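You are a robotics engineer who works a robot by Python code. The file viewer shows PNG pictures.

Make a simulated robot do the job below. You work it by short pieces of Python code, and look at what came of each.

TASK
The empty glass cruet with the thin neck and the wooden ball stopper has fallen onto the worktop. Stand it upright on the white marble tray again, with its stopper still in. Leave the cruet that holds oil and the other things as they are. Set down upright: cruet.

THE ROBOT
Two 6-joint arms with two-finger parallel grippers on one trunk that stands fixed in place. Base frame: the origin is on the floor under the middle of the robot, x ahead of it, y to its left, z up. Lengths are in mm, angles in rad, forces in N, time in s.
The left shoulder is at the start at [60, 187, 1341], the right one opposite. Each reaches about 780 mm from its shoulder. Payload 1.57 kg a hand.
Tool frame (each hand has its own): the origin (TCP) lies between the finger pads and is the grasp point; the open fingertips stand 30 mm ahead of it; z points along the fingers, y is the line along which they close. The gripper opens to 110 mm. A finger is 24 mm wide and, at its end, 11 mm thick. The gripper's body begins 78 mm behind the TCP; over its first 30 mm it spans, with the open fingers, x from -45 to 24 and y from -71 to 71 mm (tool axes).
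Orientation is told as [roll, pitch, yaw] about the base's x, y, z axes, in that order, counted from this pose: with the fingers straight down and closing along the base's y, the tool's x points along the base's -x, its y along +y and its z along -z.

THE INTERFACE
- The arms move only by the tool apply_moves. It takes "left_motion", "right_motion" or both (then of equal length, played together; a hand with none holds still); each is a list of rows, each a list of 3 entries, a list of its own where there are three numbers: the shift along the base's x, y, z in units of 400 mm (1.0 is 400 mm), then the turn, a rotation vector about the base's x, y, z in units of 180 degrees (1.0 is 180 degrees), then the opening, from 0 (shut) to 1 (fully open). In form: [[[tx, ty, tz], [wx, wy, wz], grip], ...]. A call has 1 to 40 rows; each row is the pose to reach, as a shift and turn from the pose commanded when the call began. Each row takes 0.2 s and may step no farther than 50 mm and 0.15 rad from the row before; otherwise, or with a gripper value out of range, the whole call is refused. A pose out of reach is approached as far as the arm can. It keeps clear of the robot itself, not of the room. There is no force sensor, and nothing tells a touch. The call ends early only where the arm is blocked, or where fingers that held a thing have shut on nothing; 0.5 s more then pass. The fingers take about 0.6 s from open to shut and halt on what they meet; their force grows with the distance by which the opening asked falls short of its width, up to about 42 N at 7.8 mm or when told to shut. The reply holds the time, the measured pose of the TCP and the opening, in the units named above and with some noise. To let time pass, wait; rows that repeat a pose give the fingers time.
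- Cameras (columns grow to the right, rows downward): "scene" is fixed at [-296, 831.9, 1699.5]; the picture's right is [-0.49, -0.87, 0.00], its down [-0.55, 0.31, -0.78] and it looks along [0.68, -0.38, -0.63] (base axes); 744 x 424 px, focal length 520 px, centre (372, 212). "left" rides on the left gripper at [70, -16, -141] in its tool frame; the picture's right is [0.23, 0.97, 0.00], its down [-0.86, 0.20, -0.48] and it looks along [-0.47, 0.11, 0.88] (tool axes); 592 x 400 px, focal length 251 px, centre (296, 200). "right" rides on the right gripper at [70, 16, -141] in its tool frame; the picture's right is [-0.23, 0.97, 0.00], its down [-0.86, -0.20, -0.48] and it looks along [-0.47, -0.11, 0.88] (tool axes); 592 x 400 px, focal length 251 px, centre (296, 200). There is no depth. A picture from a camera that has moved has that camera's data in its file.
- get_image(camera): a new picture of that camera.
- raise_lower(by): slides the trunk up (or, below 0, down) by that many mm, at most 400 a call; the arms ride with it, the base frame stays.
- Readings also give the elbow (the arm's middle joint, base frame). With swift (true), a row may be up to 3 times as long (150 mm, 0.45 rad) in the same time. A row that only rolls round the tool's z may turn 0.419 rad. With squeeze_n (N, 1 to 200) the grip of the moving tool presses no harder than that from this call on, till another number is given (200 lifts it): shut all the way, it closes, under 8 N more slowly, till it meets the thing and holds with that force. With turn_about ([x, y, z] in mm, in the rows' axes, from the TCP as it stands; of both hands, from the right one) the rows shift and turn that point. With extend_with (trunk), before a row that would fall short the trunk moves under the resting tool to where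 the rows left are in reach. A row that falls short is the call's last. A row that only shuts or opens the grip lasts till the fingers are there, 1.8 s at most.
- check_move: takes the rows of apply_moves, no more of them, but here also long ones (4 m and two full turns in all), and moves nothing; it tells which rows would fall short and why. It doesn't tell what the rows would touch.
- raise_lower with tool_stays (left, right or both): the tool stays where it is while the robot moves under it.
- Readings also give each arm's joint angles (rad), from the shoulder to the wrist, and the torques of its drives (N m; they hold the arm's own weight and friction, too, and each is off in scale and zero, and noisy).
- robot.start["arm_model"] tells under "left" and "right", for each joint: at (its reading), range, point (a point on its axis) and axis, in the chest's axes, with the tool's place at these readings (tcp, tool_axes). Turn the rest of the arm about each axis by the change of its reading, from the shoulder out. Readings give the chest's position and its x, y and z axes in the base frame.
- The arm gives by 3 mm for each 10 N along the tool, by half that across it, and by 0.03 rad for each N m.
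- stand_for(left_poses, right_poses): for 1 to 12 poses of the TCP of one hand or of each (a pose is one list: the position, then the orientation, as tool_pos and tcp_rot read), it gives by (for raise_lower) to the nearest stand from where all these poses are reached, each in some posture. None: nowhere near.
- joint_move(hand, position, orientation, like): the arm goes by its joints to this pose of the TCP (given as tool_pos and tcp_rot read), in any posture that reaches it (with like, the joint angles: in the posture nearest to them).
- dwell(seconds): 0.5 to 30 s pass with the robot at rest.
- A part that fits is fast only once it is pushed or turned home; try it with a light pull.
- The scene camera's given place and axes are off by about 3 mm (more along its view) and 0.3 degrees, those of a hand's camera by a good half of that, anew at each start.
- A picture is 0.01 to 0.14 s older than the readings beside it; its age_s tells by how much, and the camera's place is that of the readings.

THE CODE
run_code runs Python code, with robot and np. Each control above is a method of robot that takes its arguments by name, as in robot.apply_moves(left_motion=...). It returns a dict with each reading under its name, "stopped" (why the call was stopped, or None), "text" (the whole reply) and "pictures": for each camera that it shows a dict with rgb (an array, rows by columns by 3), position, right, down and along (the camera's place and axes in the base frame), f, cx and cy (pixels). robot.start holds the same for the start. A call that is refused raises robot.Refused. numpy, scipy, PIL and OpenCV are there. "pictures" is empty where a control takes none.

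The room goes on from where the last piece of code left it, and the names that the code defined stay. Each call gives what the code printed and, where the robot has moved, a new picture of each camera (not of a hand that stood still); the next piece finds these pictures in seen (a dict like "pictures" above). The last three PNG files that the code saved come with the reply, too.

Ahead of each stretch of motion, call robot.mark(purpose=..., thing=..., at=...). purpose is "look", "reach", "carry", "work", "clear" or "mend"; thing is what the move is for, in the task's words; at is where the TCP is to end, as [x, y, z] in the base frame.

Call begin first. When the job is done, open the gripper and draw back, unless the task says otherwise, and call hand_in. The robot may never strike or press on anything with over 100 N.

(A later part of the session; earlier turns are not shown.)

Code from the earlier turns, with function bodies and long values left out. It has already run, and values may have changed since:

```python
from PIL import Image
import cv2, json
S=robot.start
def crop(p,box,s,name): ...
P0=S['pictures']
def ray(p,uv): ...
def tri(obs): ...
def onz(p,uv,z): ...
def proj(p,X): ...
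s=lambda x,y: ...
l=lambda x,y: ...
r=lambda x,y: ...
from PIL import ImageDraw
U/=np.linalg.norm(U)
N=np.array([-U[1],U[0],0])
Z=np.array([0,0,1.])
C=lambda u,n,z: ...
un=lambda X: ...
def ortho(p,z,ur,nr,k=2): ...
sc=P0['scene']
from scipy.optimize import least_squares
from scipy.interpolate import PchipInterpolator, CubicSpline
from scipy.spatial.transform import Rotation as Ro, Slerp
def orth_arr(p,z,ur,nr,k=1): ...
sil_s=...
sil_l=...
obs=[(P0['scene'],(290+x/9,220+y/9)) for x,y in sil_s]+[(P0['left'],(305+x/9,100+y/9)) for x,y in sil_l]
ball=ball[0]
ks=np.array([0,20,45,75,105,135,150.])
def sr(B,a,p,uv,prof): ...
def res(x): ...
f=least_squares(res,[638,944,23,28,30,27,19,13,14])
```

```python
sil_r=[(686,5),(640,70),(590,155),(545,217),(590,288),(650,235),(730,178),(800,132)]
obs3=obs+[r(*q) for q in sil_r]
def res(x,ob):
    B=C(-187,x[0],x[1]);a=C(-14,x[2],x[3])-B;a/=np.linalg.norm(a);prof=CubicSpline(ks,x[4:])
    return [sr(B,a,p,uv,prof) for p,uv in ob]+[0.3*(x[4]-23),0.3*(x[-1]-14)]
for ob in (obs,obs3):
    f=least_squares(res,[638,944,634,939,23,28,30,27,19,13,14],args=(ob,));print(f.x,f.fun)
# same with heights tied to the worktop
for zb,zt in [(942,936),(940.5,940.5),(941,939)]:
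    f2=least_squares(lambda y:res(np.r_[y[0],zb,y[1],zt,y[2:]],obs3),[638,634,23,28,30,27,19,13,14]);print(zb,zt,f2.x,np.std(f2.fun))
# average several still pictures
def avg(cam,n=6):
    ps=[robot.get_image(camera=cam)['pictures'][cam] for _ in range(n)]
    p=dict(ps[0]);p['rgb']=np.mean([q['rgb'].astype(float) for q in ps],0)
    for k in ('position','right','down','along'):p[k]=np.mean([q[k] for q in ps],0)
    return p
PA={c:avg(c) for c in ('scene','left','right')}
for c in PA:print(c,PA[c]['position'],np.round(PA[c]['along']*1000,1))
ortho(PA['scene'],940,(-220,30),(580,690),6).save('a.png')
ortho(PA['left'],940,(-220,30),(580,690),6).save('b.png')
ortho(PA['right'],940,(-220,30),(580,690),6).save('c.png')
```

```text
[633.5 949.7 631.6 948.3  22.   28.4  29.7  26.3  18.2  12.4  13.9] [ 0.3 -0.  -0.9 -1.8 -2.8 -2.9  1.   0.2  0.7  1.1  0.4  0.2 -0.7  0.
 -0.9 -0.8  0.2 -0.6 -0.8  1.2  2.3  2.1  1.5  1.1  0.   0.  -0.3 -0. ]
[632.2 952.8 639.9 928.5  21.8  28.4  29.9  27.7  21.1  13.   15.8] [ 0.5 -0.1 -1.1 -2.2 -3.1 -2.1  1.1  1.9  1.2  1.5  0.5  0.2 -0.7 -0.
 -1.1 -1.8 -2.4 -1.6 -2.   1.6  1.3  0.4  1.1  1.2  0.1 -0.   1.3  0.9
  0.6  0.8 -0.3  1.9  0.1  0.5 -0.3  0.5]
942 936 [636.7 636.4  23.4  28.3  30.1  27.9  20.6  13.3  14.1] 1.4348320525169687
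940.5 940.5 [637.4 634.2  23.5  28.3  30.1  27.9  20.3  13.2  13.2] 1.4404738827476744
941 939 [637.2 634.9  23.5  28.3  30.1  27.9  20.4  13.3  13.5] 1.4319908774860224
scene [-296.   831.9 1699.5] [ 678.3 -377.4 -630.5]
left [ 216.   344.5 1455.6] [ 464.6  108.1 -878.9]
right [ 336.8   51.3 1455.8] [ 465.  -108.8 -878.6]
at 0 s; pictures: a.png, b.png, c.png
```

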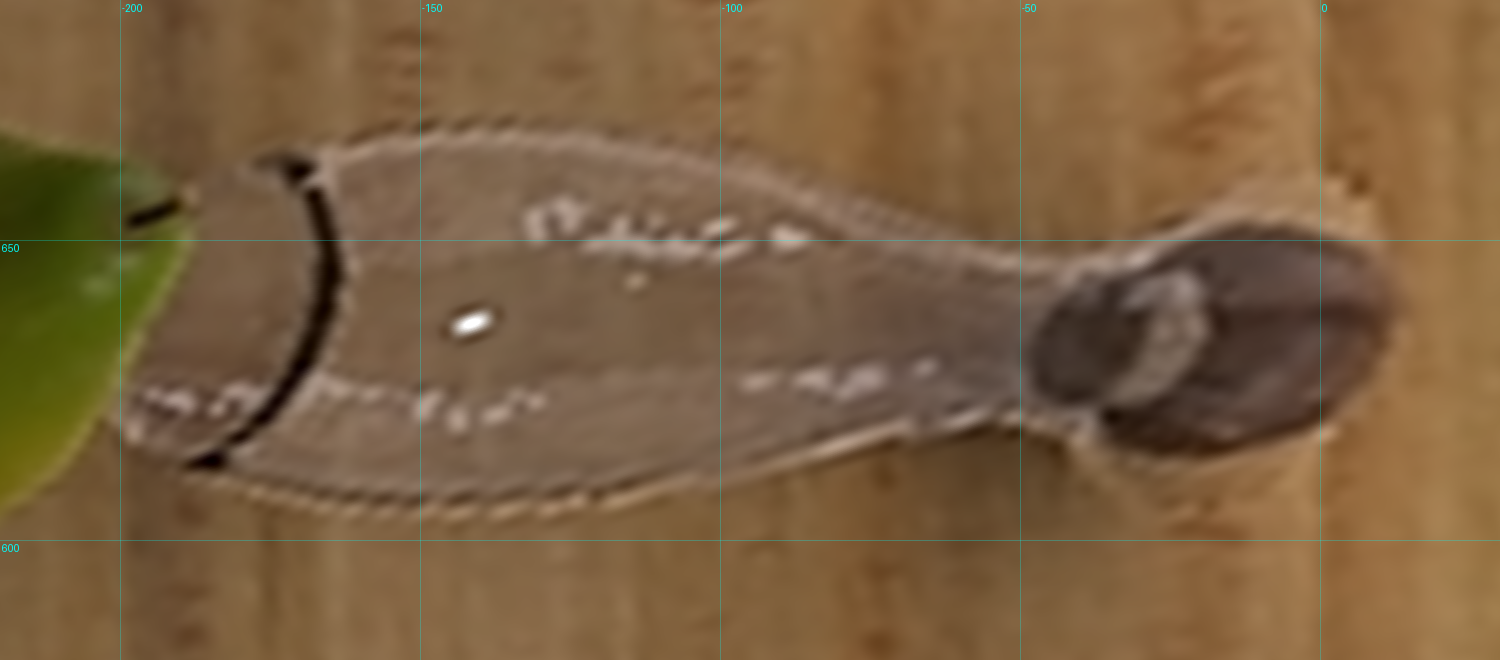

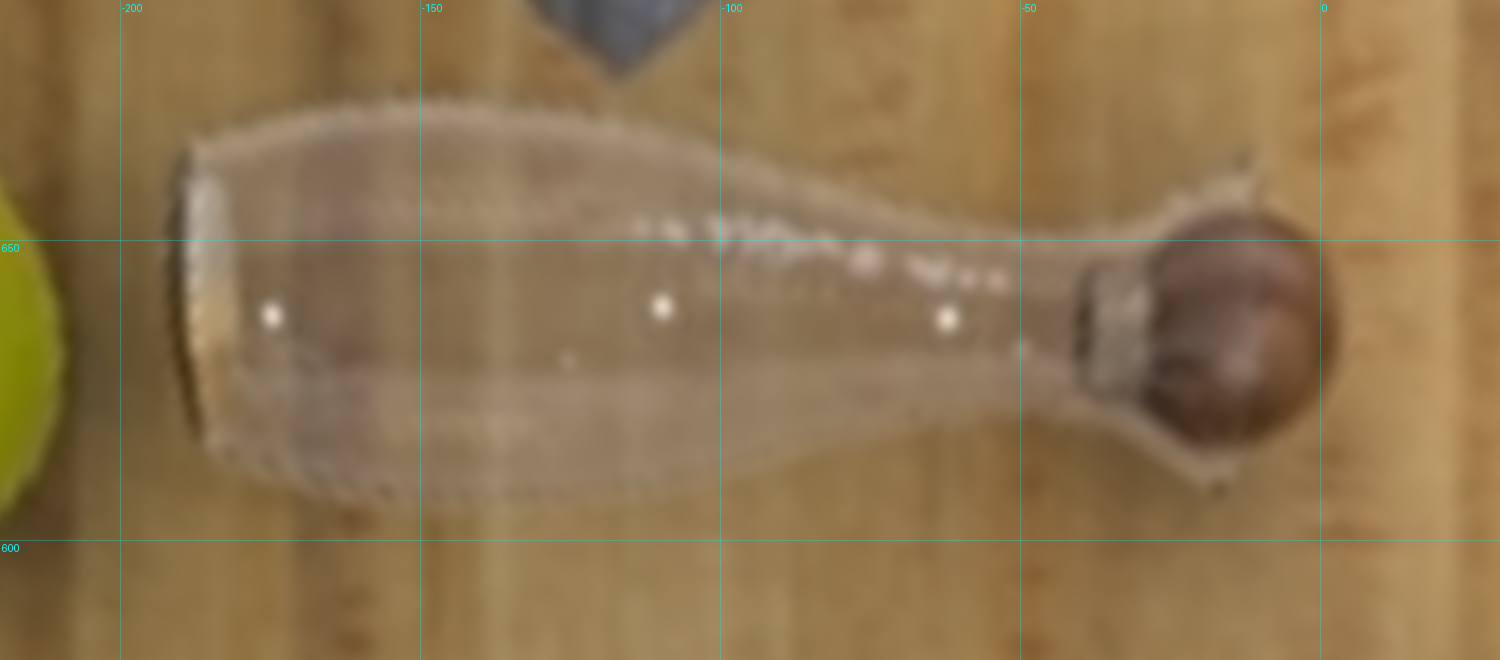

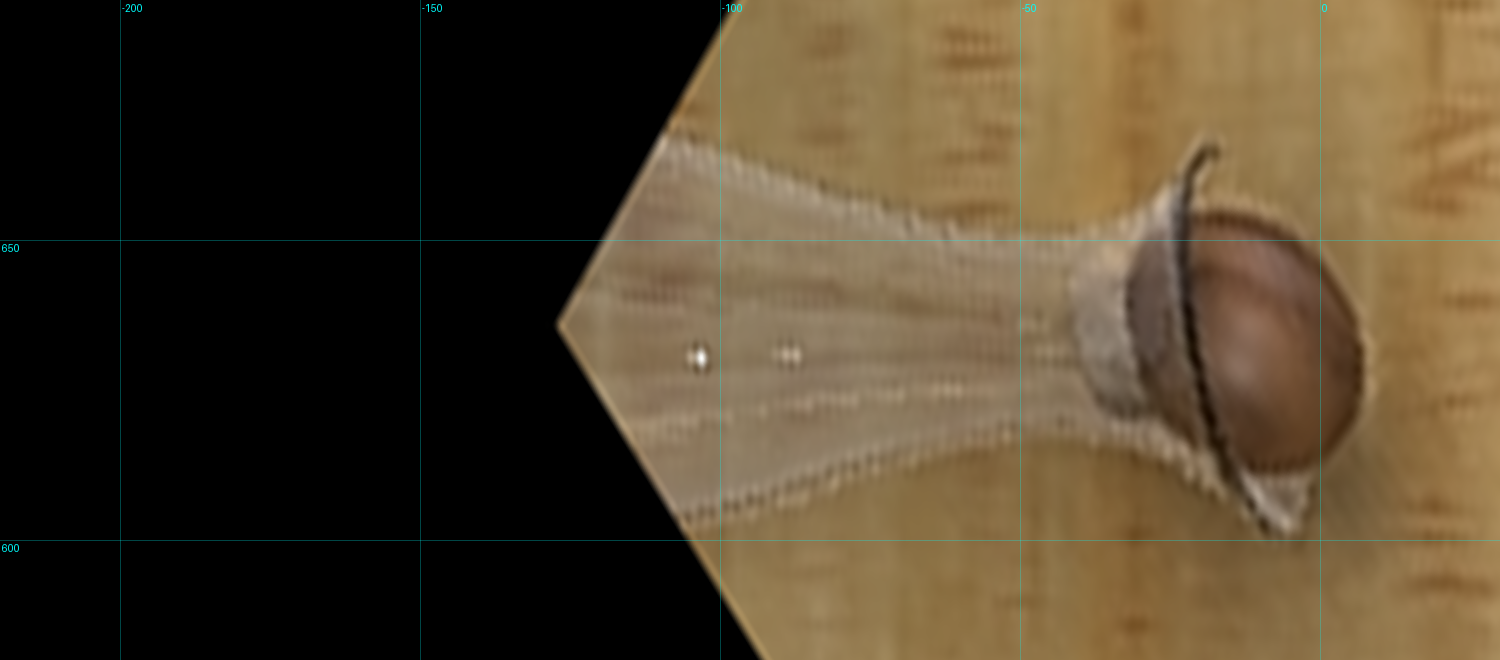

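```python
np.set_printoptions(precision=2,suppress=True,linewidth=160)
R0=np.diag([-1.,1,-1])
def Rof(rpy):return Ro.from_euler('xyz',rpy).as_matrix()@R0
def rpy(R):return Ro.from_matrix(R@R0).as_euler('xyz')
rot=lambda ax,deg:Ro.from_rotvec(np.asarray(ax)*np.radians(deg)).as_matrix()
M=S['arm_model']['left']
def fk(q,ch):
    R=np.eye(3);t=np.zeros(3);pts=[]
    for i in range(7):
        a=np.array(M['axis'][i]);p=np.array(M['point'][i]);pts.append(R@p+t+ch)
        if not a.any():continue
        Ri=Ro.from_rotvec(a/np.linalg.norm(a)*(q[i]-M['at'][i])).as_matrix()
        t=t+R@(p-Ri@p);R=R@Ri
    return R@np.array(M['tcp'])+t+ch,R@np.array(M['tool_axes']).T,pts
idx=[0,1,3,4,5,6];rg=np.array(M['range'])[idx]
def ik(p,R,q0,ch):
    def e(x):
        q=np.zeros(7);q[idx]=x;pp,RR,_=fk(q,ch)
        return np.r_[pp-p,200*Ro.from_matrix(RR@R.T).as_rotvec()]
    f=least_squares(e,np.clip(np.array(q0)[idx],rg[:,0]+1e-4,rg[:,1]-1e-4),bounds=(rg[:,0],rg[:,1]));q=np.zeros(7);q[idx]=f.x
    return q,np.linalg.norm(f.fun)
ah=C(173,-3,0);ah/=np.linalg.norm(ah);nh=np.cross(Z,ah)
Rdown=np.stack([-ah,nh,-Z],1);print(np.linalg.det(Rdown))
Rg=rot(nh,30)@Rdown;print(un(Rg[:,2]),un(Rg[:,0]))
G=C(-140,636.7,941)-8*Rg[:,2];print(un(G))
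def carryR(a,b):return rot(Z,62*b)@rot(nh,-92*a)@Rg
Rp=carryR(1,1);print(un(Rp[:,2]),un(Rp[:,0]))
Pp=C(-20,828,929+46)-8*Rp[:,2]
sm=lambda t:(lambda x:x*x*(3-2*x))(np.clip(t,0,1))
for dz in(-150,-250):
    ch=np.array(S['chest position'])+[0,0,dz];q=np.array(M['at']);print(dz)
    p0=np.array(S['left_tool_pos'])+[0,0,dz]
    sl=Slerp([0,1],Ro.from_matrix([R0,Rg]))
    for t in np.linspace(0,1,5):
        q,e=ik(p0+(G-110*Rg[:,2]-p0)*t,sl(t).as_matrix(),q,ch);print('a',q,round(e,1))
    q,e=ik(G,Rg,q,ch);print('g',q,e,un(fk(q,ch)[2][3]))
    for t in np.linspace(0,1,11):
        p=G+(Pp-G)*sm((t-.3)/.7)+Z*80
        q,e=ik(p,carryR(sm(t/.8),sm((t-.25)/.75)),q,ch);print('c',q,round(e,1),un(fk(q,ch)[2][3]),un(fk(q,ch)[2][5]))
    q,e=ik(Pp,Rp,q,ch);print('p',q,e)
    q,e=ik(Pp-110*Rp[:,2],Rp,q,ch);print('r',q,e)
print(robot.stand_for(left_poses=[list(G)+list(rpy(Rg)),list(Pp)+list(rpy(Rp))])['text'])
```

```text
1.0
[-0.5   0.01 -0.87] [-0.87  0.02  0.5 ]
[-136.    636.63  947.93]
[ 0.43  0.77 -0.47] [-0.23 -0.41 -0.88]
-150
a [ 0.66  0.02  0.    1.96  0.    1.16 -0.66] 0.0
a [ 0.61  0.25  0.    1.8  -0.13  1.16 -0.75] 0.0
a [ 0.57  0.46  0.    1.63 -0.27  1.18 -0.85] 0.0
a [ 0.54  0.67  0.    1.43 -0.4   1.21 -0.96] 0.0
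a [ 0.52  0.88  0.    1.21 -0.53  1.25 -1.09] 0.0
g [ 0.63  1.03  0.    1.31 -0.64  0.98 -1.02] 3.087531044249211e-13 [ -46.65  433.66 1309.65]
c [ 0.63  0.86  0.    1.3  -0.58  1.13 -1.14] 0.0 [ -50.34  410.58 1351.65] [ -14.53  634.47 1238.38]
c [ 0.66  0.84  0.    1.31 -0.51  1.1  -1.2 ] 0.0 [ -58.24  408.35 1356.52] [ -29.32  634.72 1246.25]
c [ 0.75  0.81  0.    1.31 -0.32  1.05 -1.39] 0.0 [ -79.37  403.99 1364.89] [ -70.56  635.43 1261.95]
c [ 0.89  0.8   0.    1.28 -0.02  1.05 -1.66] 0.0 [-109.88  402.54 1365.67] [-132.21  636.55 1270.9 ]
c [ 1.02  0.87  0.    1.18  0.3   1.15 -1.84] 0.0 [-142.49  408.49 1349.99] [-196.41  640.46 1263.23]
c [ 1.11  0.95  0.    1.12  0.63  1.18 -1.9 ] 0.0 [-167.1   414.42 1329.52] [-241.06  638.96 1238.1 ]
c [ 1.14  0.99  0.    1.19  0.97  1.09 -1.98] 0.0 [-175.37  416.56 1320.54] [-251.72  628.22 1203.86]
c [ 1.09  0.99  0.    1.32  1.35  0.94 -2.13] 0.0 [-165.19  420.2  1320.13] [-227.5   618.63 1175.26]
c [ 1.    0.98  0.    1.39  1.66  0.77 -2.23] 0.0 [-141.51  425.04 1322.76] [-183.22  620.41 1166.77]
c [ 0.91  0.98  0.    1.37  1.83  0.61 -2.24] 0.0 [-118.87  428.46 1323.44] [-143.31  629.61 1171.17]
c [ 0.88  0.98  0.    1.35  1.9   0.55 -2.25] 0.0 [-109.89  430.05 1322.15] [-127.36  634.14 1172.88]
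p [ 0.88  1.19  0.    1.28  2.08  0.6  -2.47] 3.4460186195254546e-13
r [ 1.02  0.86  0.    1.8   2.13  0.77 -2.68] 3.86880116225107e-12
-250
a [ 0.66  0.02  0.    1.96  0.    1.16 -0.66] 0.0
a [ 0.61  0.22  0.    1.74 -0.13  1.25 -0.76] 0.0
a [ 0.57  0.41  0.    1.5  -0.25  1.34 -0.89] 0.0
a [ 0.54  0.59  0.    1.26 -0.38  1.44 -1.05] 0.0
a [ 0.52  0.78  0.    1.   -0.51  1.52 -1.25] 0.0
g [ 0.63  0.83  0.    1.29 -0.57  1.17 -1.17] 2.2213817541875396e-13 [ -51.23  405.06 1259.68]
c [ 0.63  0.73  0.    1.14 -0.53  1.38 -1.3 ] 0.0 [ -53.99  387.84 1281.5 ] [ -14.52  634.47 1238.38]
c [ 0.66  0.72  0.    1.14 -0.46  1.36 -1.35] 0.0 [ -61.08  386.18 1284.48] [ -29.32  634.72 1246.25]
c [ 0.75  0.7   0.    1.11 -0.28  1.35 -1.49] 0.0 [ -80.16  383.6  1288.97] [ -70.56  635.43 1261.95]
c [ 0.89  0.71  0.    1.06 -0.02  1.37 -1.67] 0.0 [-108.18  384.74 1286.91] [-132.21  636.55 1270.9 ]
c [ 1.02  0.78  0.    0.95  0.28  1.45 -1.74] 0.0 [-139.05  393.69 1270.86] [-196.42  640.46 1263.23]
c [ 1.11  0.85  0.    0.93  0.58  1.43 -1.73] 0.0 [-161.97  398.81 1255.98] [-241.06  638.95 1238.1 ]
c [ 1.14  0.84  0.    1.08  0.88  1.25 -1.75] 0.0 [-167.71  395.3  1258.03] [-251.73  628.22 1203.85]
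c [ 1.09  0.8   0.    1.27  1.19  1.01 -1.85] 0.0 [-156.61  392.84 1266.01] [-227.5   618.63 1175.24]
c [ 1.    0.78  0.    1.35  1.41  0.78 -1.89] 0.0 [-135.    394.46 1271.02] [-183.22  620.4  1166.75]
c [ 0.91  0.78  0.    1.32  1.47  0.59 -1.82] 0.0 [-115.21  398.14 1270.55] [-143.32  629.6  1171.15]
c [ 0.88  0.79  0.    1.3   1.48  0.52 -1.78] 0.0 [-107.37  400.37 1268.76] [-127.36  634.13 1172.85]
p [ 0.88  0.94  0.    1.35  1.83  0.53 -2.17] 4.982477307613857e-13
r [ 1.02  0.61  0.    1.8   1.85  0.66 -2.31] 7.715319722437911e-13
by: -200.0
at 0 s; pictures: scene
```

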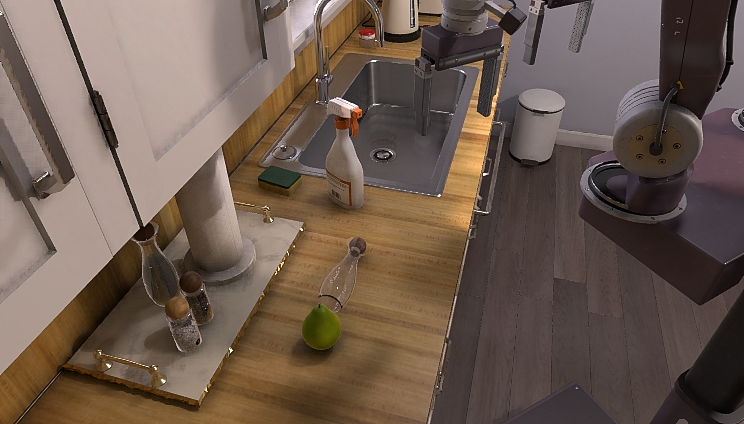

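```python
def rows_for(poses,p0,Rc):
    return [[list(map(float,(p-p0)/400)),list(map(float,Ro.from_matrix(R@Rc.T).as_rotvec()/np.pi)),float(g)] for p,R,g in poses]
def show(o):
    print('stopped',o['stopped'],'t',o['time'],'tcp(un)',un(np.array(o['left_tool_pos'])),'rot',o['left_tcp_rot'],'w',o['left_width'])
    print(' q',o['left_joint angles'],'tq',o['left_joint torques'],'chest',o['chest position'])
def go(poses,**kw):
    global cp,cR
    o=robot.apply_moves(left_motion=rows_for(poses,cp,cR),**kw)
    cp,cR=poses[-1][0].copy(),poses[-1][1].copy()
    show(o);print(' err',np.array(o['left_tool_pos'])-cp,np.degrees(Ro.from_matrix(Rof(o['left_tcp_rot'])@cR.T).as_rotvec()))
    return o
PG=G-100*Rg[:,2]
robot.mark(purpose='reach',thing='empty glass cruet',at=[float(v) for v in G])
o=robot.raise_lower(by=-200);show(o)
cp=np.array(o['left_tool_pos']);cR=Rof(o['left_tcp_rot'])
sl=Slerp([0,1],Ro.from_matrix([cR,Rg]))
ctrl=PG-60*Rg[:,2]
poses=[]
for t in np.linspace(0,1,12)[1:]:
    e=sm(t);poses.append(((1-e)**2*cp+2*e*(1-e)*ctrl+e*e*PG,sl(e).as_matrix(),1-0.15*e))
ck=robot.check_move(left_motion=rows_for(poses,cp,cR));print(ck['text'])
if o['stopped'] is None: o=go(poses)
```

```text
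stopped None t 3.0 tcp(un) [ -49.75  456.4  1115.5 ] rot [-0.002, -0.001, 0.001] w 110.1
 q [0.653, 0.017, 0.0, 1.955, 0.0, 1.169, -0.651] tq [-0.24, -5.3, 0.42, -3.94, 0.0, -0.01, -0.01] chest [0.5, 0.1, 1141.8]
every row is in reach
stopped None t 6.4 tcp(un) [ -88.19  635.07 1035.2 ] rot [-0.002, 0.528, -0.797] w 93.1
 q [0.525, 0.798, 0.0, 1.187, -0.525, 1.333, -1.15] tq [-0.34, -12.97, 0.34, -3.76, -0.61, 0.28, -0.02] chest [2.1, 1.7, 1141.4]
 err [-2.04  1.04  0.67] [0.11 0.25 0.11]
at 6 s; pictures: scene, right, left
```

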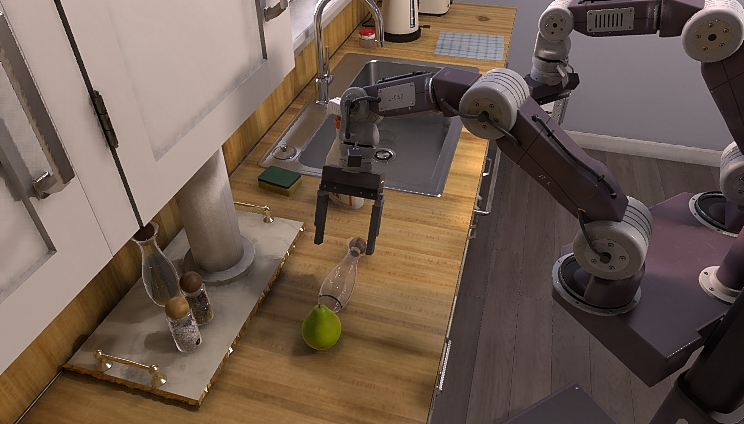

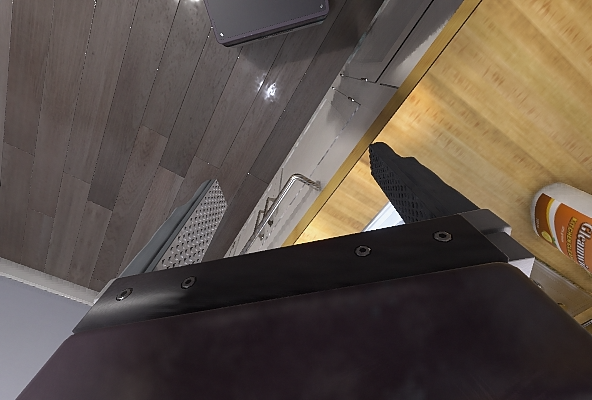

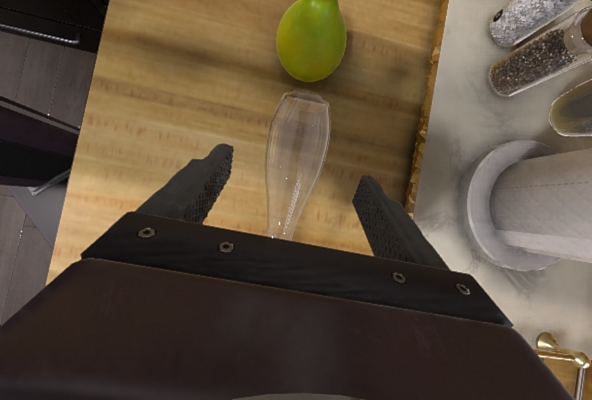

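```python
P1={c:avg(c,4) for c in ('scene','left')}
print(un(P1['left']['position']))
for a,b,ur,nr in [(PA['scene'],P1['left'],(-260,-160),(450,580)),(PA['left'],P1['left'],(-260,-160),(450,580)),(PA['left'],P1['left'],(-260,-150),(695,755)),(PA['scene'],P1['left'],(-260,-150),(695,755))]:
    zs=np.arange(900,930,0.5);cs=[(orth_arr(a,z,ur,nr)*orth_arr(b,z,ur,nr)).mean() for z in zs]
    print(zs[np.argmax(cs)],max(cs))
ortho(P1['left'],941,(-220,30),(580,690),6).save('a.png')
ortho(P1['left'],927,(-400,150),(560,1000),2).save('b.png')
crop(P1['left'],(0,0,592,400),3,'c.png')
```

```text
[ -75.97  617.19 1191.8 ]
909.0 0.8460685
904.5 0.7883027
903.0 0.8111191
909.5 0.8189577
at 6 s; pictures: a.png, b.png, c.png
```

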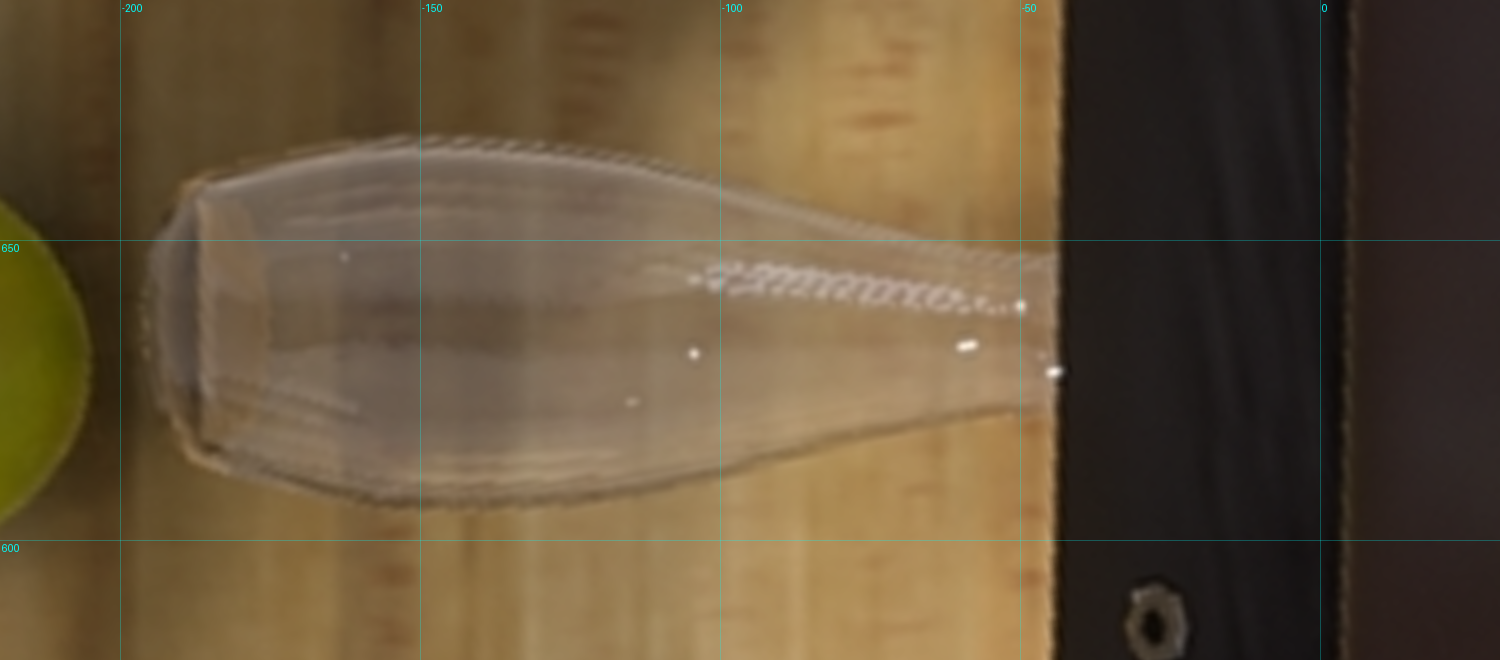

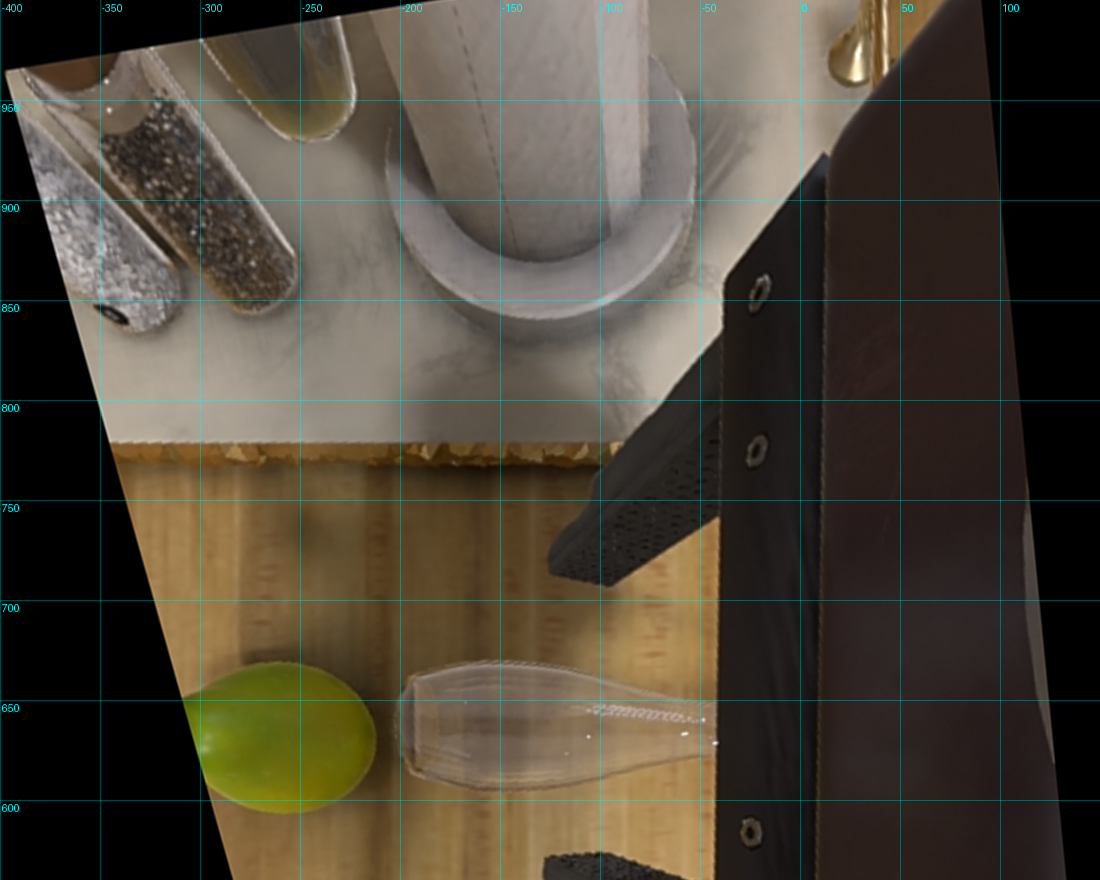

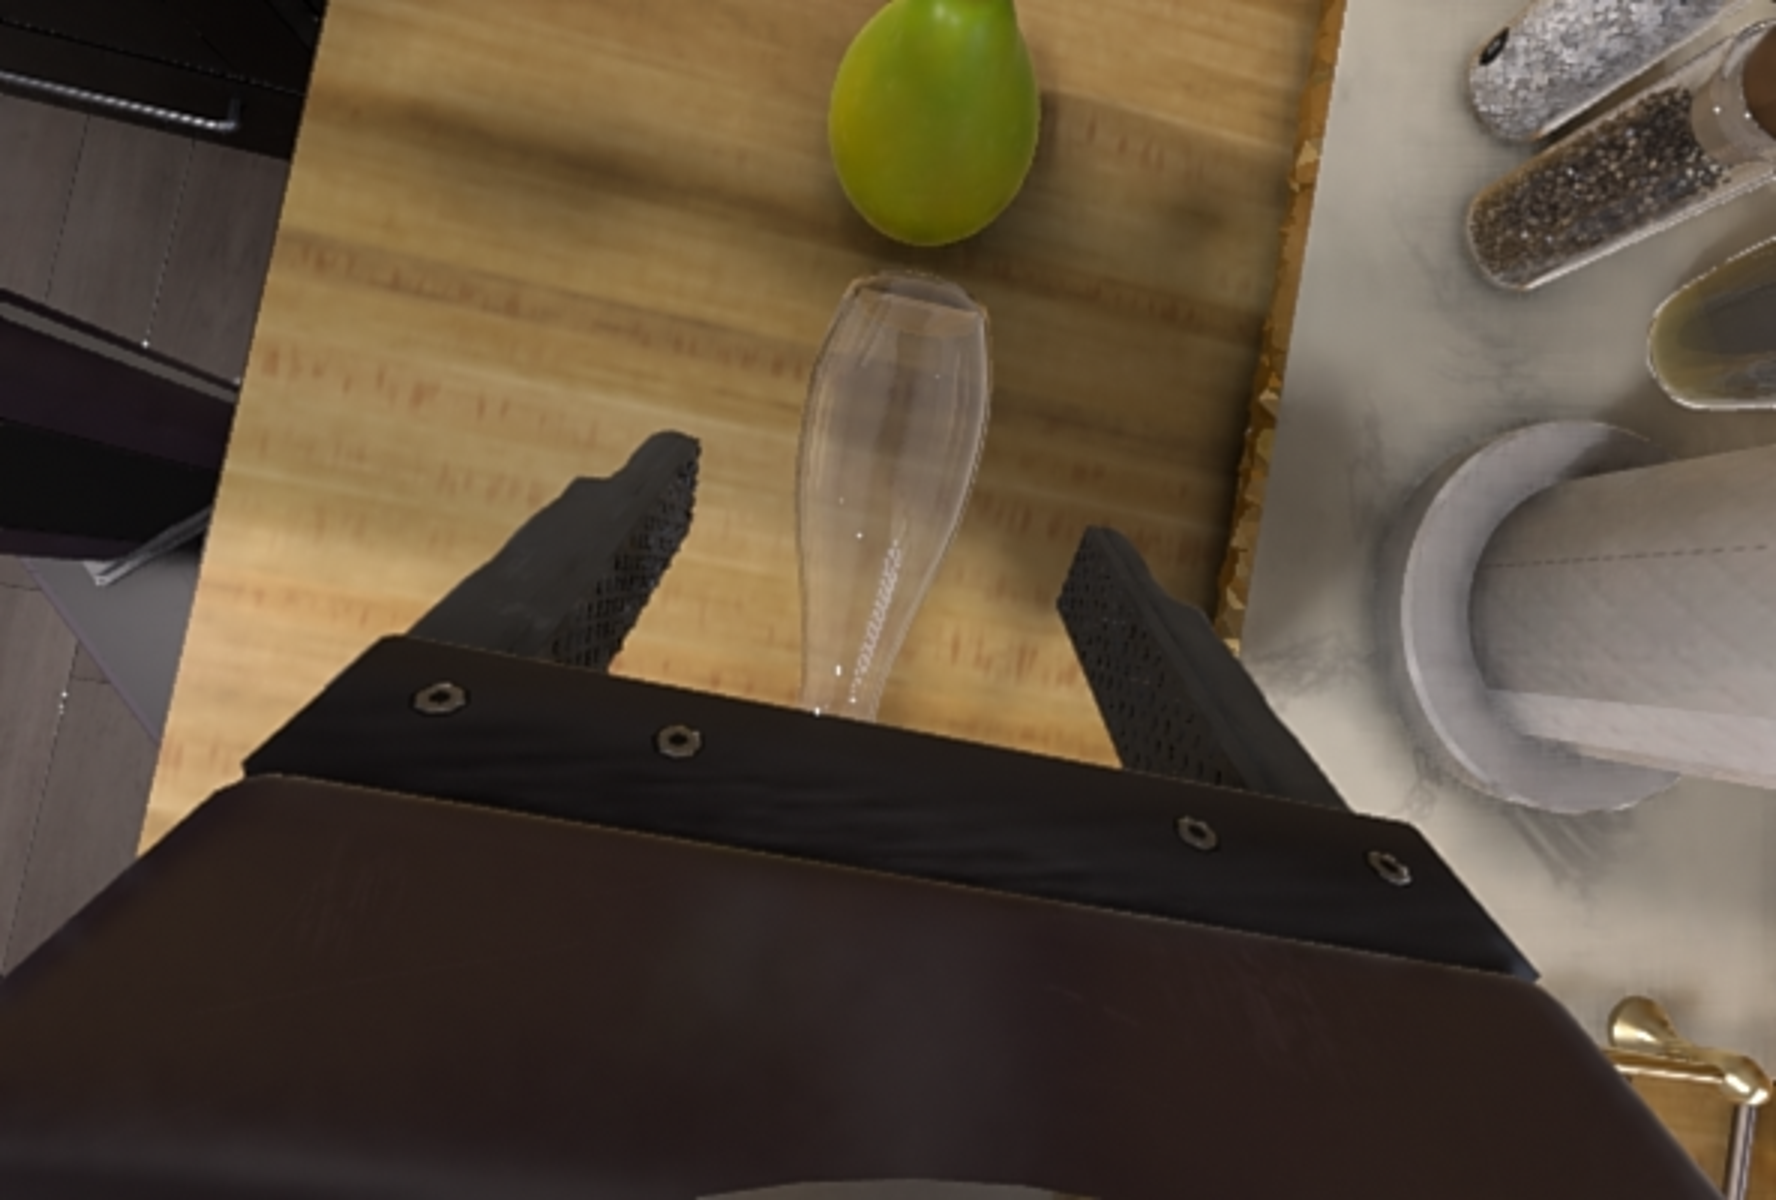

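```python
cp=np.array(o['left_tool_pos'],float)
G=C(-134.5,636.2,946.5)
robot.mark(purpose='reach',thing='empty glass cruet',at=[float(v) for v in G])
poses=[(cp+(G-cp)*sm(t),Rg,0.85-0.1*t) for t in np.linspace(0,1,7)[1:]]
o=go(poses)
if o['stopped'] is None and np.linalg.norm(np.array(o['left_tool_pos'])-G)<4:
    Pb=o['pictures']
    o=go([(G,Rg,0.0)],squeeze_n=25)
```

```text
stopped None t 8.0 tcp(un) [-133.02  634.58  945.5 ] rot [-0.001, 0.524, -0.803] w 82.0
 q [0.623, 0.906, 0.0, 1.353, -0.604, 1.052, -1.073] tq [0.17, -12.71, 0.49, -3.92, -0.58, 0.33, -0.06] chest [2.1, 1.8, 1141.4]
 err [-0.09 -2.19 -1.  ] [-0.02  0.05 -0.27]
stopped None t 9.3 tcp(un) [-133.45  634.86  945.5 ] rot [0.002, 0.523, -0.801] w 59.5
 q [0.623, 0.906, 0.0, 1.351, -0.606, 1.052, -1.073] tq [-0.01, -12.46, 0.39, -3.79, -0.58, 0.44, -0.02] chest [2.1, 1.8, 1141.3]
 err [-0.19 -1.69 -1.  ] [ 0.04 -0.1  -0.24]
at 9 s; pictures: scene, left
```

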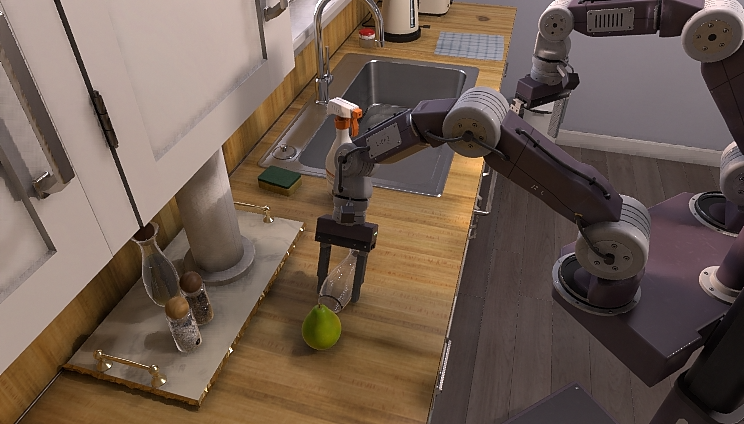

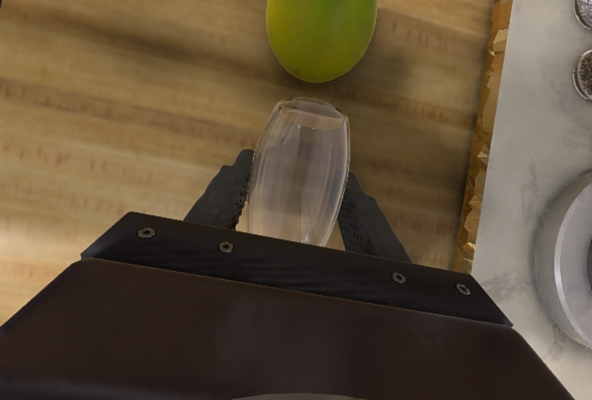

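```python
P2={c:avg(c,4) for c in ('scene','left')}
Gm=np.array(o['left_tool_pos']);Rm=Rof(o['left_tcp_rot'])
Bt=Rm.T@(C(-187.3,635.8,941.5)-Gm);At=Rm.T@(C(-14.2,632.5,936)-C(-187.3,635.8,941.5));At/=np.linalg.norm(At);print(Bt,At)
PL=C(-24,828,927)
H=PL+25*Z-Rp@Bt;print(un(H))
def path(t):
    p=G+(H-G)*sm((t-.12)/.88)
    p[2]=PchipInterpolator([0,.06,.4,.6,1],[G[2],G[2]+8,1045,1048,H[2]])(t)
    return p,carryR(sm((t-.05)/.8),sm((t-.2)/.78)),0.0
poses=[path(t) for t in np.linspace(0,1,31)[1:]]
def box(x,y,z):return np.array(np.meshgrid(np.linspace(*x,5),np.linspace(*y,9),np.linspace(*z,6))).reshape(3,-1).T
e1=np.cross(At,[0,1,0]);e1/=np.linalg.norm(e1);e2=np.cross(At,e1)
cr=np.array([Bt+At*s_+r_*(np.cos(a)*e1+np.sin(a)*e2) for s_,r_ in [(0,23),(20,28),(45,30.5),(75,28),(135,13),(172,26),(191,5)] for a in np.linspace(0,6.28,16)])
hand=np.vstack([box((-12,12),(-50,50),(-78,30)),box((-45,24),(-71,71),(-130,-78)),box((45,100),(-45,15),(-170,-115)),box((-50,50),(-50,50),(-290,-130))])
cyl=dict(pear=(-246,631,38,1005),roll=(-127,905,52,1250),hold=(-127,905,75,943),post=(26,862,12,968),spray=(155,710,55,1185),pepper=(-271,861,22,1046))
def clr(X):
    X=np.stack([X@U,X@N,X[:,2]],1)
    return {k:int(np.min(np.hypot(np.maximum(0,np.hypot(X[:,0]-c[0],X[:,1]-c[1])-c[2]),np.maximum(0,X[:,2]-c[3])))) for k,c in cyl.items()},int(X[:,2].min())
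q=np.array(o['left_joint angles']);ch=np.array(o['chest position']);pr=(cp,cR)
for p,R,g in poses:
    q,e=ik(p,R,q,ch)
    print(un(p).round(),q,round(e),clr(np.vstack([hand,cr])@R.T+p),round(Ro.from_matrix(R@pr[1].T).magnitude(),3));pr=(p,R)
print(robot.check_move(left_motion=rows_for(poses,cp,cR))['text'])
crop(P2['left'],(180,60,430,270),5,'a.png')
```

```text
[44.66 -0.23 30.37] [-0.88  0.   -0.47]
[ -27.03  823.   1005.69]
[-134.  636.  951.] [ 0.63  0.91  0.    1.33 -0.6   1.07 -1.09] 0 ({'pear': 18, 'roll': 146, 'hold': 143, 'post': 165, 'spray': 48, 'pepper': 185}, 915) 0.0
[-134.  636.  956.] [ 0.63  0.9   0.    1.33 -0.59  1.08 -1.09] 0 ({'pear': 18, 'roll': 146, 'hold': 143, 'post': 167, 'spray': 49, 'pepper': 185}, 920) 0.002
[-134.  636.  963.] [ 0.63  0.88  0.    1.33 -0.57  1.09 -1.12] 0 ({'pear': 19, 'roll': 146, 'hold': 143, 'post': 169, 'spray': 53, 'pepper': 185}, 927) 0.016
[-134.  636.  972.] [ 0.65  0.85  0.    1.33 -0.54  1.09 -1.16] 0 ({'pear': 19, 'roll': 146, 'hold': 143, 'post': 173, 'spray': 63, 'pepper': 185}, 936) 0.031
[-134.  638.  983.] [ 0.67  0.83  0.    1.31 -0.48  1.1  -1.22] 0 ({'pear': 19, 'roll': 144, 'hold': 142, 'post': 177, 'spray': 79, 'pepper': 185}, 947) 0.044
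[-132.  641.  995.] [ 0.69  0.81  0.    1.28 -0.42  1.13 -1.3 ] 0 ({'pear': 20, 'roll': 141, 'hold': 140, 'post': 182, 'spray': 97, 'pepper': 184}, 958) 0.056
[-130.  645. 1007.] [ 0.72  0.8   0.    1.22 -0.34  1.16 -1.37] 0 ({'pear': 23, 'roll': 137, 'hold': 138, 'post': 187, 'spray': 105, 'pepper': 183}, 968) 0.066
[-127.  650. 1018.] [ 0.75  0.8   0.    1.15 -0.25  1.21 -1.44] 0 ({'pear': 28, 'roll': 131, 'hold': 136, 'post': 190, 'spray': 101, 'pepper': 182}, 977) 0.077
[-123.  656. 1028.] [ 0.79  0.82  0.    1.06 -0.16  1.27 -1.49] 0 ({'pear': 35, 'roll': 125, 'hold': 134, 'post': 188, 'spray': 97, 'pepper': 178}, 983) 0.087
[-119.  664. 1037.] [ 0.82  0.85  0.    0.96 -0.06  1.34 -1.52] 0 ({'pear': 42, 'roll': 118, 'hold': 132, 'post': 187, 'spray': 94, 'pepper': 173}, 988) 0.096
[-114.  672. 1042.] [ 0.86  0.89  0.    0.86  0.03  1.39 -1.53] 0 ({'pear': 50, 'roll': 110, 'hold': 128, 'post': 185, 'spray': 92, 'pepper': 167}, 991) 0.103
[-109.  681. 1045.] [ 0.89  0.93  0.    0.78  0.13  1.43 -1.53] 0 ({'pear': 58, 'roll': 101, 'hold': 123, 'post': 176, 'spray': 92, 'pepper': 160}, 990) 0.11
[-103.  690. 1046.] [ 0.93  0.96  0.    0.73  0.23  1.44 -1.52] 0 ({'pear': 67, 'roll': 91, 'hold': 116, 'post': 166, 'spray': 95, 'pepper': 152}, 989) 0.114
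[ -98.  700. 1047.] [ 0.96  0.98  0.    0.71  0.33  1.42 -1.51] 0 ({'pear': 78, 'roll': 82, 'hold': 109, 'post': 156, 'spray': 97, 'pepper': 145}, 988) 0.117
[ -92.  711. 1047.] [ 0.98  0.99  0.    0.73  0.43  1.38 -1.5 ] 0 ({'pear': 90, 'roll': 74, 'hold': 102, 'post': 147, 'spray': 100, 'pepper': 138}, 987) 0.118
[ -86.  721. 1048.] [ 1.01  0.98  0.    0.79  0.54  1.3  -1.51] 0 ({'pear': 91, 'roll': 67, 'hold': 96, 'post': 138, 'spray': 104, 'pepper': 132}, 987) 0.118
[ -80.  732. 1048.] [ 1.02  0.96  0.    0.88  0.65  1.22 -1.53] 0 ({'pear': 78, 'roll': 62, 'hold': 91, 'post': 131, 'spray': 110, 'pepper': 128}, 987) 0.116
[ -73.  742. 1048.] [ 1.03  0.94  0.    0.97  0.76  1.12 -1.57] 0 ({'pear': 67, 'roll': 58, 'hold': 87, 'post': 124, 'spray': 116, 'pepper': 124}, 987) 0.113
[ -67.  753. 1048.] [ 1.04  0.92  0.    1.06  0.89  1.03 -1.63] 0 ({'pear': 58, 'roll': 56, 'hold': 83, 'post': 115, 'spray': 115, 'pepper': 122}, 988) 0.108
[ -62.  763. 1047.] [ 1.03  0.91  0.    1.14  1.02  0.94 -1.71] 0 ({'pear': 53, 'roll': 49, 'hold': 77, 'post': 102, 'spray': 109, 'pepper': 121}, 988) 0.101
[ -56.  773. 1045.] [ 1.02  0.9   0.    1.22  1.17  0.87 -1.8 ] 0 ({'pear': 50, 'roll': 43, 'hold': 70, 'post': 89, 'spray': 106, 'pepper': 122}, 987) 0.093
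[ -51.  782. 1043.] [ 1.01  0.9   0.    1.28  1.31  0.8  -1.9 ] 0 ({'pear': 46, 'roll': 38, 'hold': 65, 'post': 77, 'spray': 104, 'pepper': 123}, 986) 0.083
[ -46.  791. 1040.] [ 0.99  0.91  0.    1.33  1.46  0.75 -1.99] 0 ({'pear': 44, 'roll': 34, 'hold': 59, 'post': 65, 'spray': 104, 'pepper': 125}, 984) 0.072
[ -41.  798. 1036.] [ 0.97  0.91  0.    1.36  1.58  0.7  -2.07] 0 ({'pear': 46, 'roll': 30, 'hold': 54, 'post': 54, 'spray': 105, 'pepper': 128}, 982) 0.061
[ -37.  805. 1032.] [ 0.94  0.92  0.    1.37  1.68  0.66 -2.14] 0 ({'pear': 52, 'roll': 28, 'hold': 49, 'post': 45, 'spray': 106, 'pepper': 131}, 978) 0.049
[ -34.  811. 1028.] [ 0.92  0.93  0.    1.37  1.75  0.62 -2.17] 0 ({'pear': 60, 'roll': 26, 'hold': 45, 'post': 38, 'spray': 101, 'pepper': 133}, 973) 0.039
[ -31.  816. 1023.] [ 0.9   0.95  0.    1.37  1.81  0.58 -2.2 ] 0 ({'pear': 66, 'roll': 25, 'hold': 41, 'post': 32, 'spray': 97, 'pepper': 136}, 969) 0.03
[ -29.  820. 1017.] [ 0.89  0.96  0.    1.36  1.85  0.56 -2.22] 0 ({'pear': 71, 'roll': 25, 'hold': 37, 'post': 29, 'spray': 94, 'pepper': 137}, 963) 0.021
[ -27.  822. 1012.] [ 0.88  0.98  0.    1.36  1.88  0.55 -2.25] 0 ({'pear': 74, 'roll': 25, 'hold': 34, 'post': 24, 'spray': 93, 'pepper': 138}, 957) 0.01
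[ -27.  823. 1006.] [ 0.88  0.99  0.    1.35  1.9   0.55 -2.26] 0 ({'pear': 70, 'roll': 25, 'hold': 31, 'post': 21, 'spray': 92, 'pepper': 138}, 951) 0.001
every row is in reach
at 9 s; pictures: scene, a.png
```

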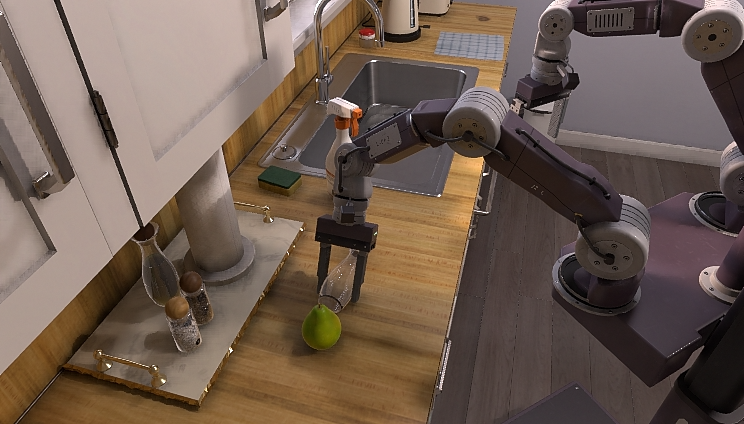

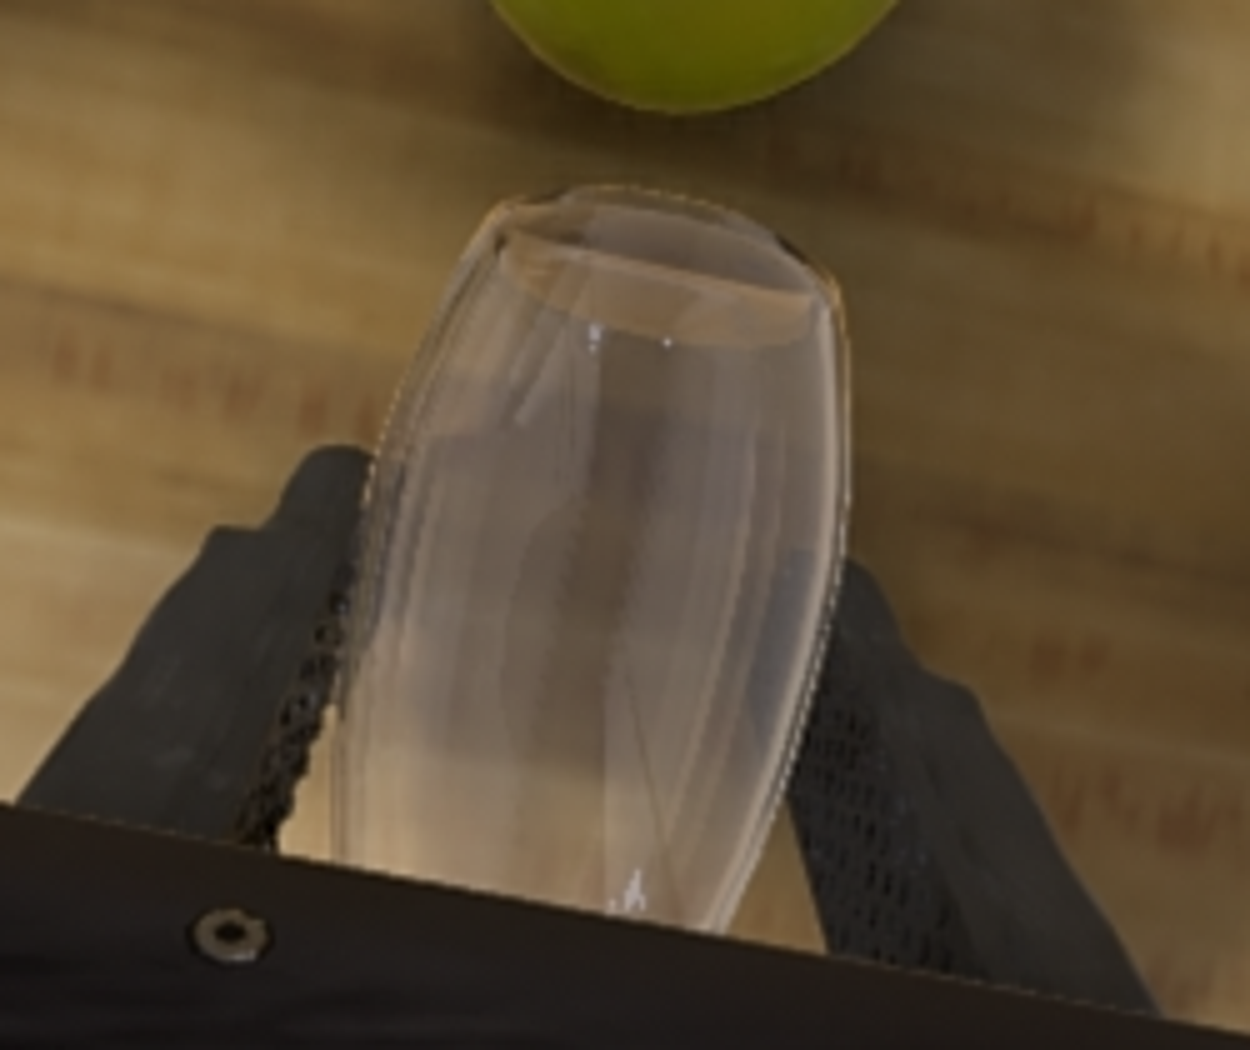

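```python
def path(t):
    d=un(H-G)
    p=G+U*d[0]*sm((t-.12)/.85)+N*d[1]*sm((t-.3)/.7)
    p[2]=PchipInterpolator([0,.06,.35,.65,1],[G[2],G[2]+8,1012,1048,H[2]])(t)
    return p,carryR(sm((t-.05)/.8),sm((t-.2)/.78)),0.0
poses=[path(t) for t in np.linspace(0,1,29)[1:]]
q=np.array(o['left_joint angles']);pr=(cp,cR)
for p,R,g in poses:
    q,e=ik(p,R,q,ch);w=un(fk(q,ch)[2][5])
    print(un(p).round(),w.round(),round((701-w[1])*.717+(1370-w[2])*.697),round(e),clr(np.vstack([hand,cr])@R.T+p),round(Ro.from_matrix(R@pr[1].T).magnitude(),3));pr=(p,R)
print(robot.check_move(left_motion=rows_for(poses,cp,cR))['text'])
```

```text
[-134.  636.  951.] [ -13.  634. 1161.] 193 0 ({'pear': 18, 'roll': 146, 'hold': 143, 'post': 165, 'spray': 48, 'pepper': 185}, 915) 0.0
[-134.  636.  956.] [ -14.  634. 1167.] 189 0 ({'pear': 18, 'roll': 146, 'hold': 143, 'post': 167, 'spray': 49, 'pepper': 185}, 921) 0.003
[-134.  636.  963.] [ -18.  634. 1176.] 183 0 ({'pear': 19, 'roll': 146, 'hold': 143, 'post': 169, 'spray': 54, 'pepper': 185}, 927) 0.02
[-134.  636.  970.] [ -26.  634. 1187.] 175 0 ({'pear': 19, 'roll': 146, 'hold': 143, 'post': 173, 'spray': 65, 'pepper': 186}, 934) 0.036
[-133.  636.  978.] [ -36.  634. 1200.] 166 0 ({'pear': 20, 'roll': 146, 'hold': 143, 'post': 177, 'spray': 82, 'pepper': 187}, 941) 0.051
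[-131.  636.  985.] [ -48.  635. 1214.] 156 0 ({'pear': 21, 'roll': 145, 'hold': 144, 'post': 182, 'spray': 100, 'pepper': 189}, 947) 0.064
[-128.  636.  993.] [ -62.  636. 1227.] 146 0 ({'pear': 24, 'roll': 145, 'hold': 144, 'post': 188, 'spray': 107, 'pepper': 189}, 953) 0.076
[-124.  636. 1001.] [ -79.  637. 1239.] 137 0 ({'pear': 27, 'roll': 145, 'hold': 146, 'post': 195, 'spray': 105, 'pepper': 187}, 957) 0.088
[-119.  637. 1007.] [ -96.  638. 1249.] 129 0 ({'pear': 32, 'roll': 145, 'hold': 147, 'post': 198, 'spray': 102, 'pepper': 185}, 960) 0.099
[-114.  640. 1013.] [-115.  640. 1256.] 123 0 ({'pear': 38, 'roll': 142, 'hold': 145, 'post': 198, 'spray': 99, 'pepper': 181}, 962) 0.108
[-108.  645. 1019.] [-134.  641. 1260.] 119 0 ({'pear': 46, 'roll': 136, 'hold': 142, 'post': 197, 'spray': 97, 'pepper': 177}, 965) 0.116
[-102.  653. 1025.] [-153.  642. 1262.] 118 0 ({'pear': 55, 'roll': 128, 'hold': 138, 'post': 188, 'spray': 97, 'pepper': 171}, 968) 0.121
[ -96.  662. 1030.] [-170.  642. 1261.] 119 0 ({'pear': 66, 'roll': 120, 'hold': 132, 'post': 177, 'spray': 96, 'pepper': 166}, 971) 0.125
[ -89.  673. 1036.] [-185.  639. 1257.] 123 0 ({'pear': 78, 'roll': 111, 'hold': 125, 'post': 167, 'spray': 96, 'pepper': 161}, 975) 0.127
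[ -83.  685. 1040.] [-196.  636. 1250.] 131 0 ({'pear': 83, 'roll': 103, 'hold': 118, 'post': 156, 'spray': 99, 'pepper': 156}, 979) 0.127
[ -76.  699. 1044.] [-203.  632. 1240.] 140 0 ({'pear': 72, 'roll': 96, 'hold': 111, 'post': 146, 'spray': 102, 'pepper': 152}, 983) 0.124
[ -69.  713. 1047.] [-206.  627. 1228.] 152 0 ({'pear': 61, 'roll': 90, 'hold': 104, 'post': 137, 'spray': 107, 'pepper': 147}, 986) 0.12
[ -63.  727. 1048.] [-205.  622. 1215.] 165 0 ({'pear': 51, 'roll': 81, 'hold': 98, 'post': 128, 'spray': 108, 'pepper': 144}, 988) 0.114
[ -56.  741. 1048.] [-200.  618. 1200.] 178 0 ({'pear': 47, 'roll': 70, 'hold': 92, 'post': 114, 'spray': 100, 'pepper': 141}, 989) 0.106
[ -50.  755. 1047.] [-193.  616. 1186.] 189 0 ({'pear': 47, 'roll': 60, 'hold': 86, 'post': 99, 'spray': 96, 'pepper': 139}, 989) 0.096
[ -45.  769. 1045.] [-183.  615. 1173.] 199 0 ({'pear': 47, 'roll': 51, 'hold': 77, 'post': 83, 'spray': 94, 'pepper': 138}, 989) 0.084
[ -40.  781. 1042.] [-172.  616. 1162.] 206 0 ({'pear': 47, 'roll': 43, 'hold': 69, 'post': 68, 'spray': 95, 'pepper': 137}, 987) 0.071
[ -36.  793. 1038.] [-160.  619. 1154.] 210 0 ({'pear': 52, 'roll': 37, 'hold': 61, 'post': 54, 'spray': 98, 'pepper': 138}, 984) 0.057
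[ -32.  803. 1034.] [-149.  623. 1148.] 211 0 ({'pear': 60, 'roll': 33, 'hold': 54, 'post': 43, 'spray': 99, 'pepper': 138}, 979) 0.044
[ -30.  811. 1028.] [-140.  628. 1142.] 211 0 ({'pear': 67, 'roll': 29, 'hold': 48, 'post': 35, 'spray': 95, 'pepper': 139}, 974) 0.035
[ -28.  818. 1022.] [-134.  631. 1136.] 213 0 ({'pear': 72, 'roll': 27, 'hold': 41, 'post': 29, 'spray': 93, 'pepper': 139}, 967) 0.024
[ -27.  822. 1014.] [-131.  634. 1128.] 216 0 ({'pear': 75, 'roll': 25, 'hold': 35, 'post': 25, 'spray': 92, 'pepper': 139}, 960) 0.012
[ -27.  823. 1006.] [-131.  635. 1120.] 221 0 ({'pear': 70, 'roll': 25, 'hold': 31, 'post': 21, 'spray': 92, 'pepper': 138}, 951) 0.001
every row is in reach
at 9 s; pictures: scene
```

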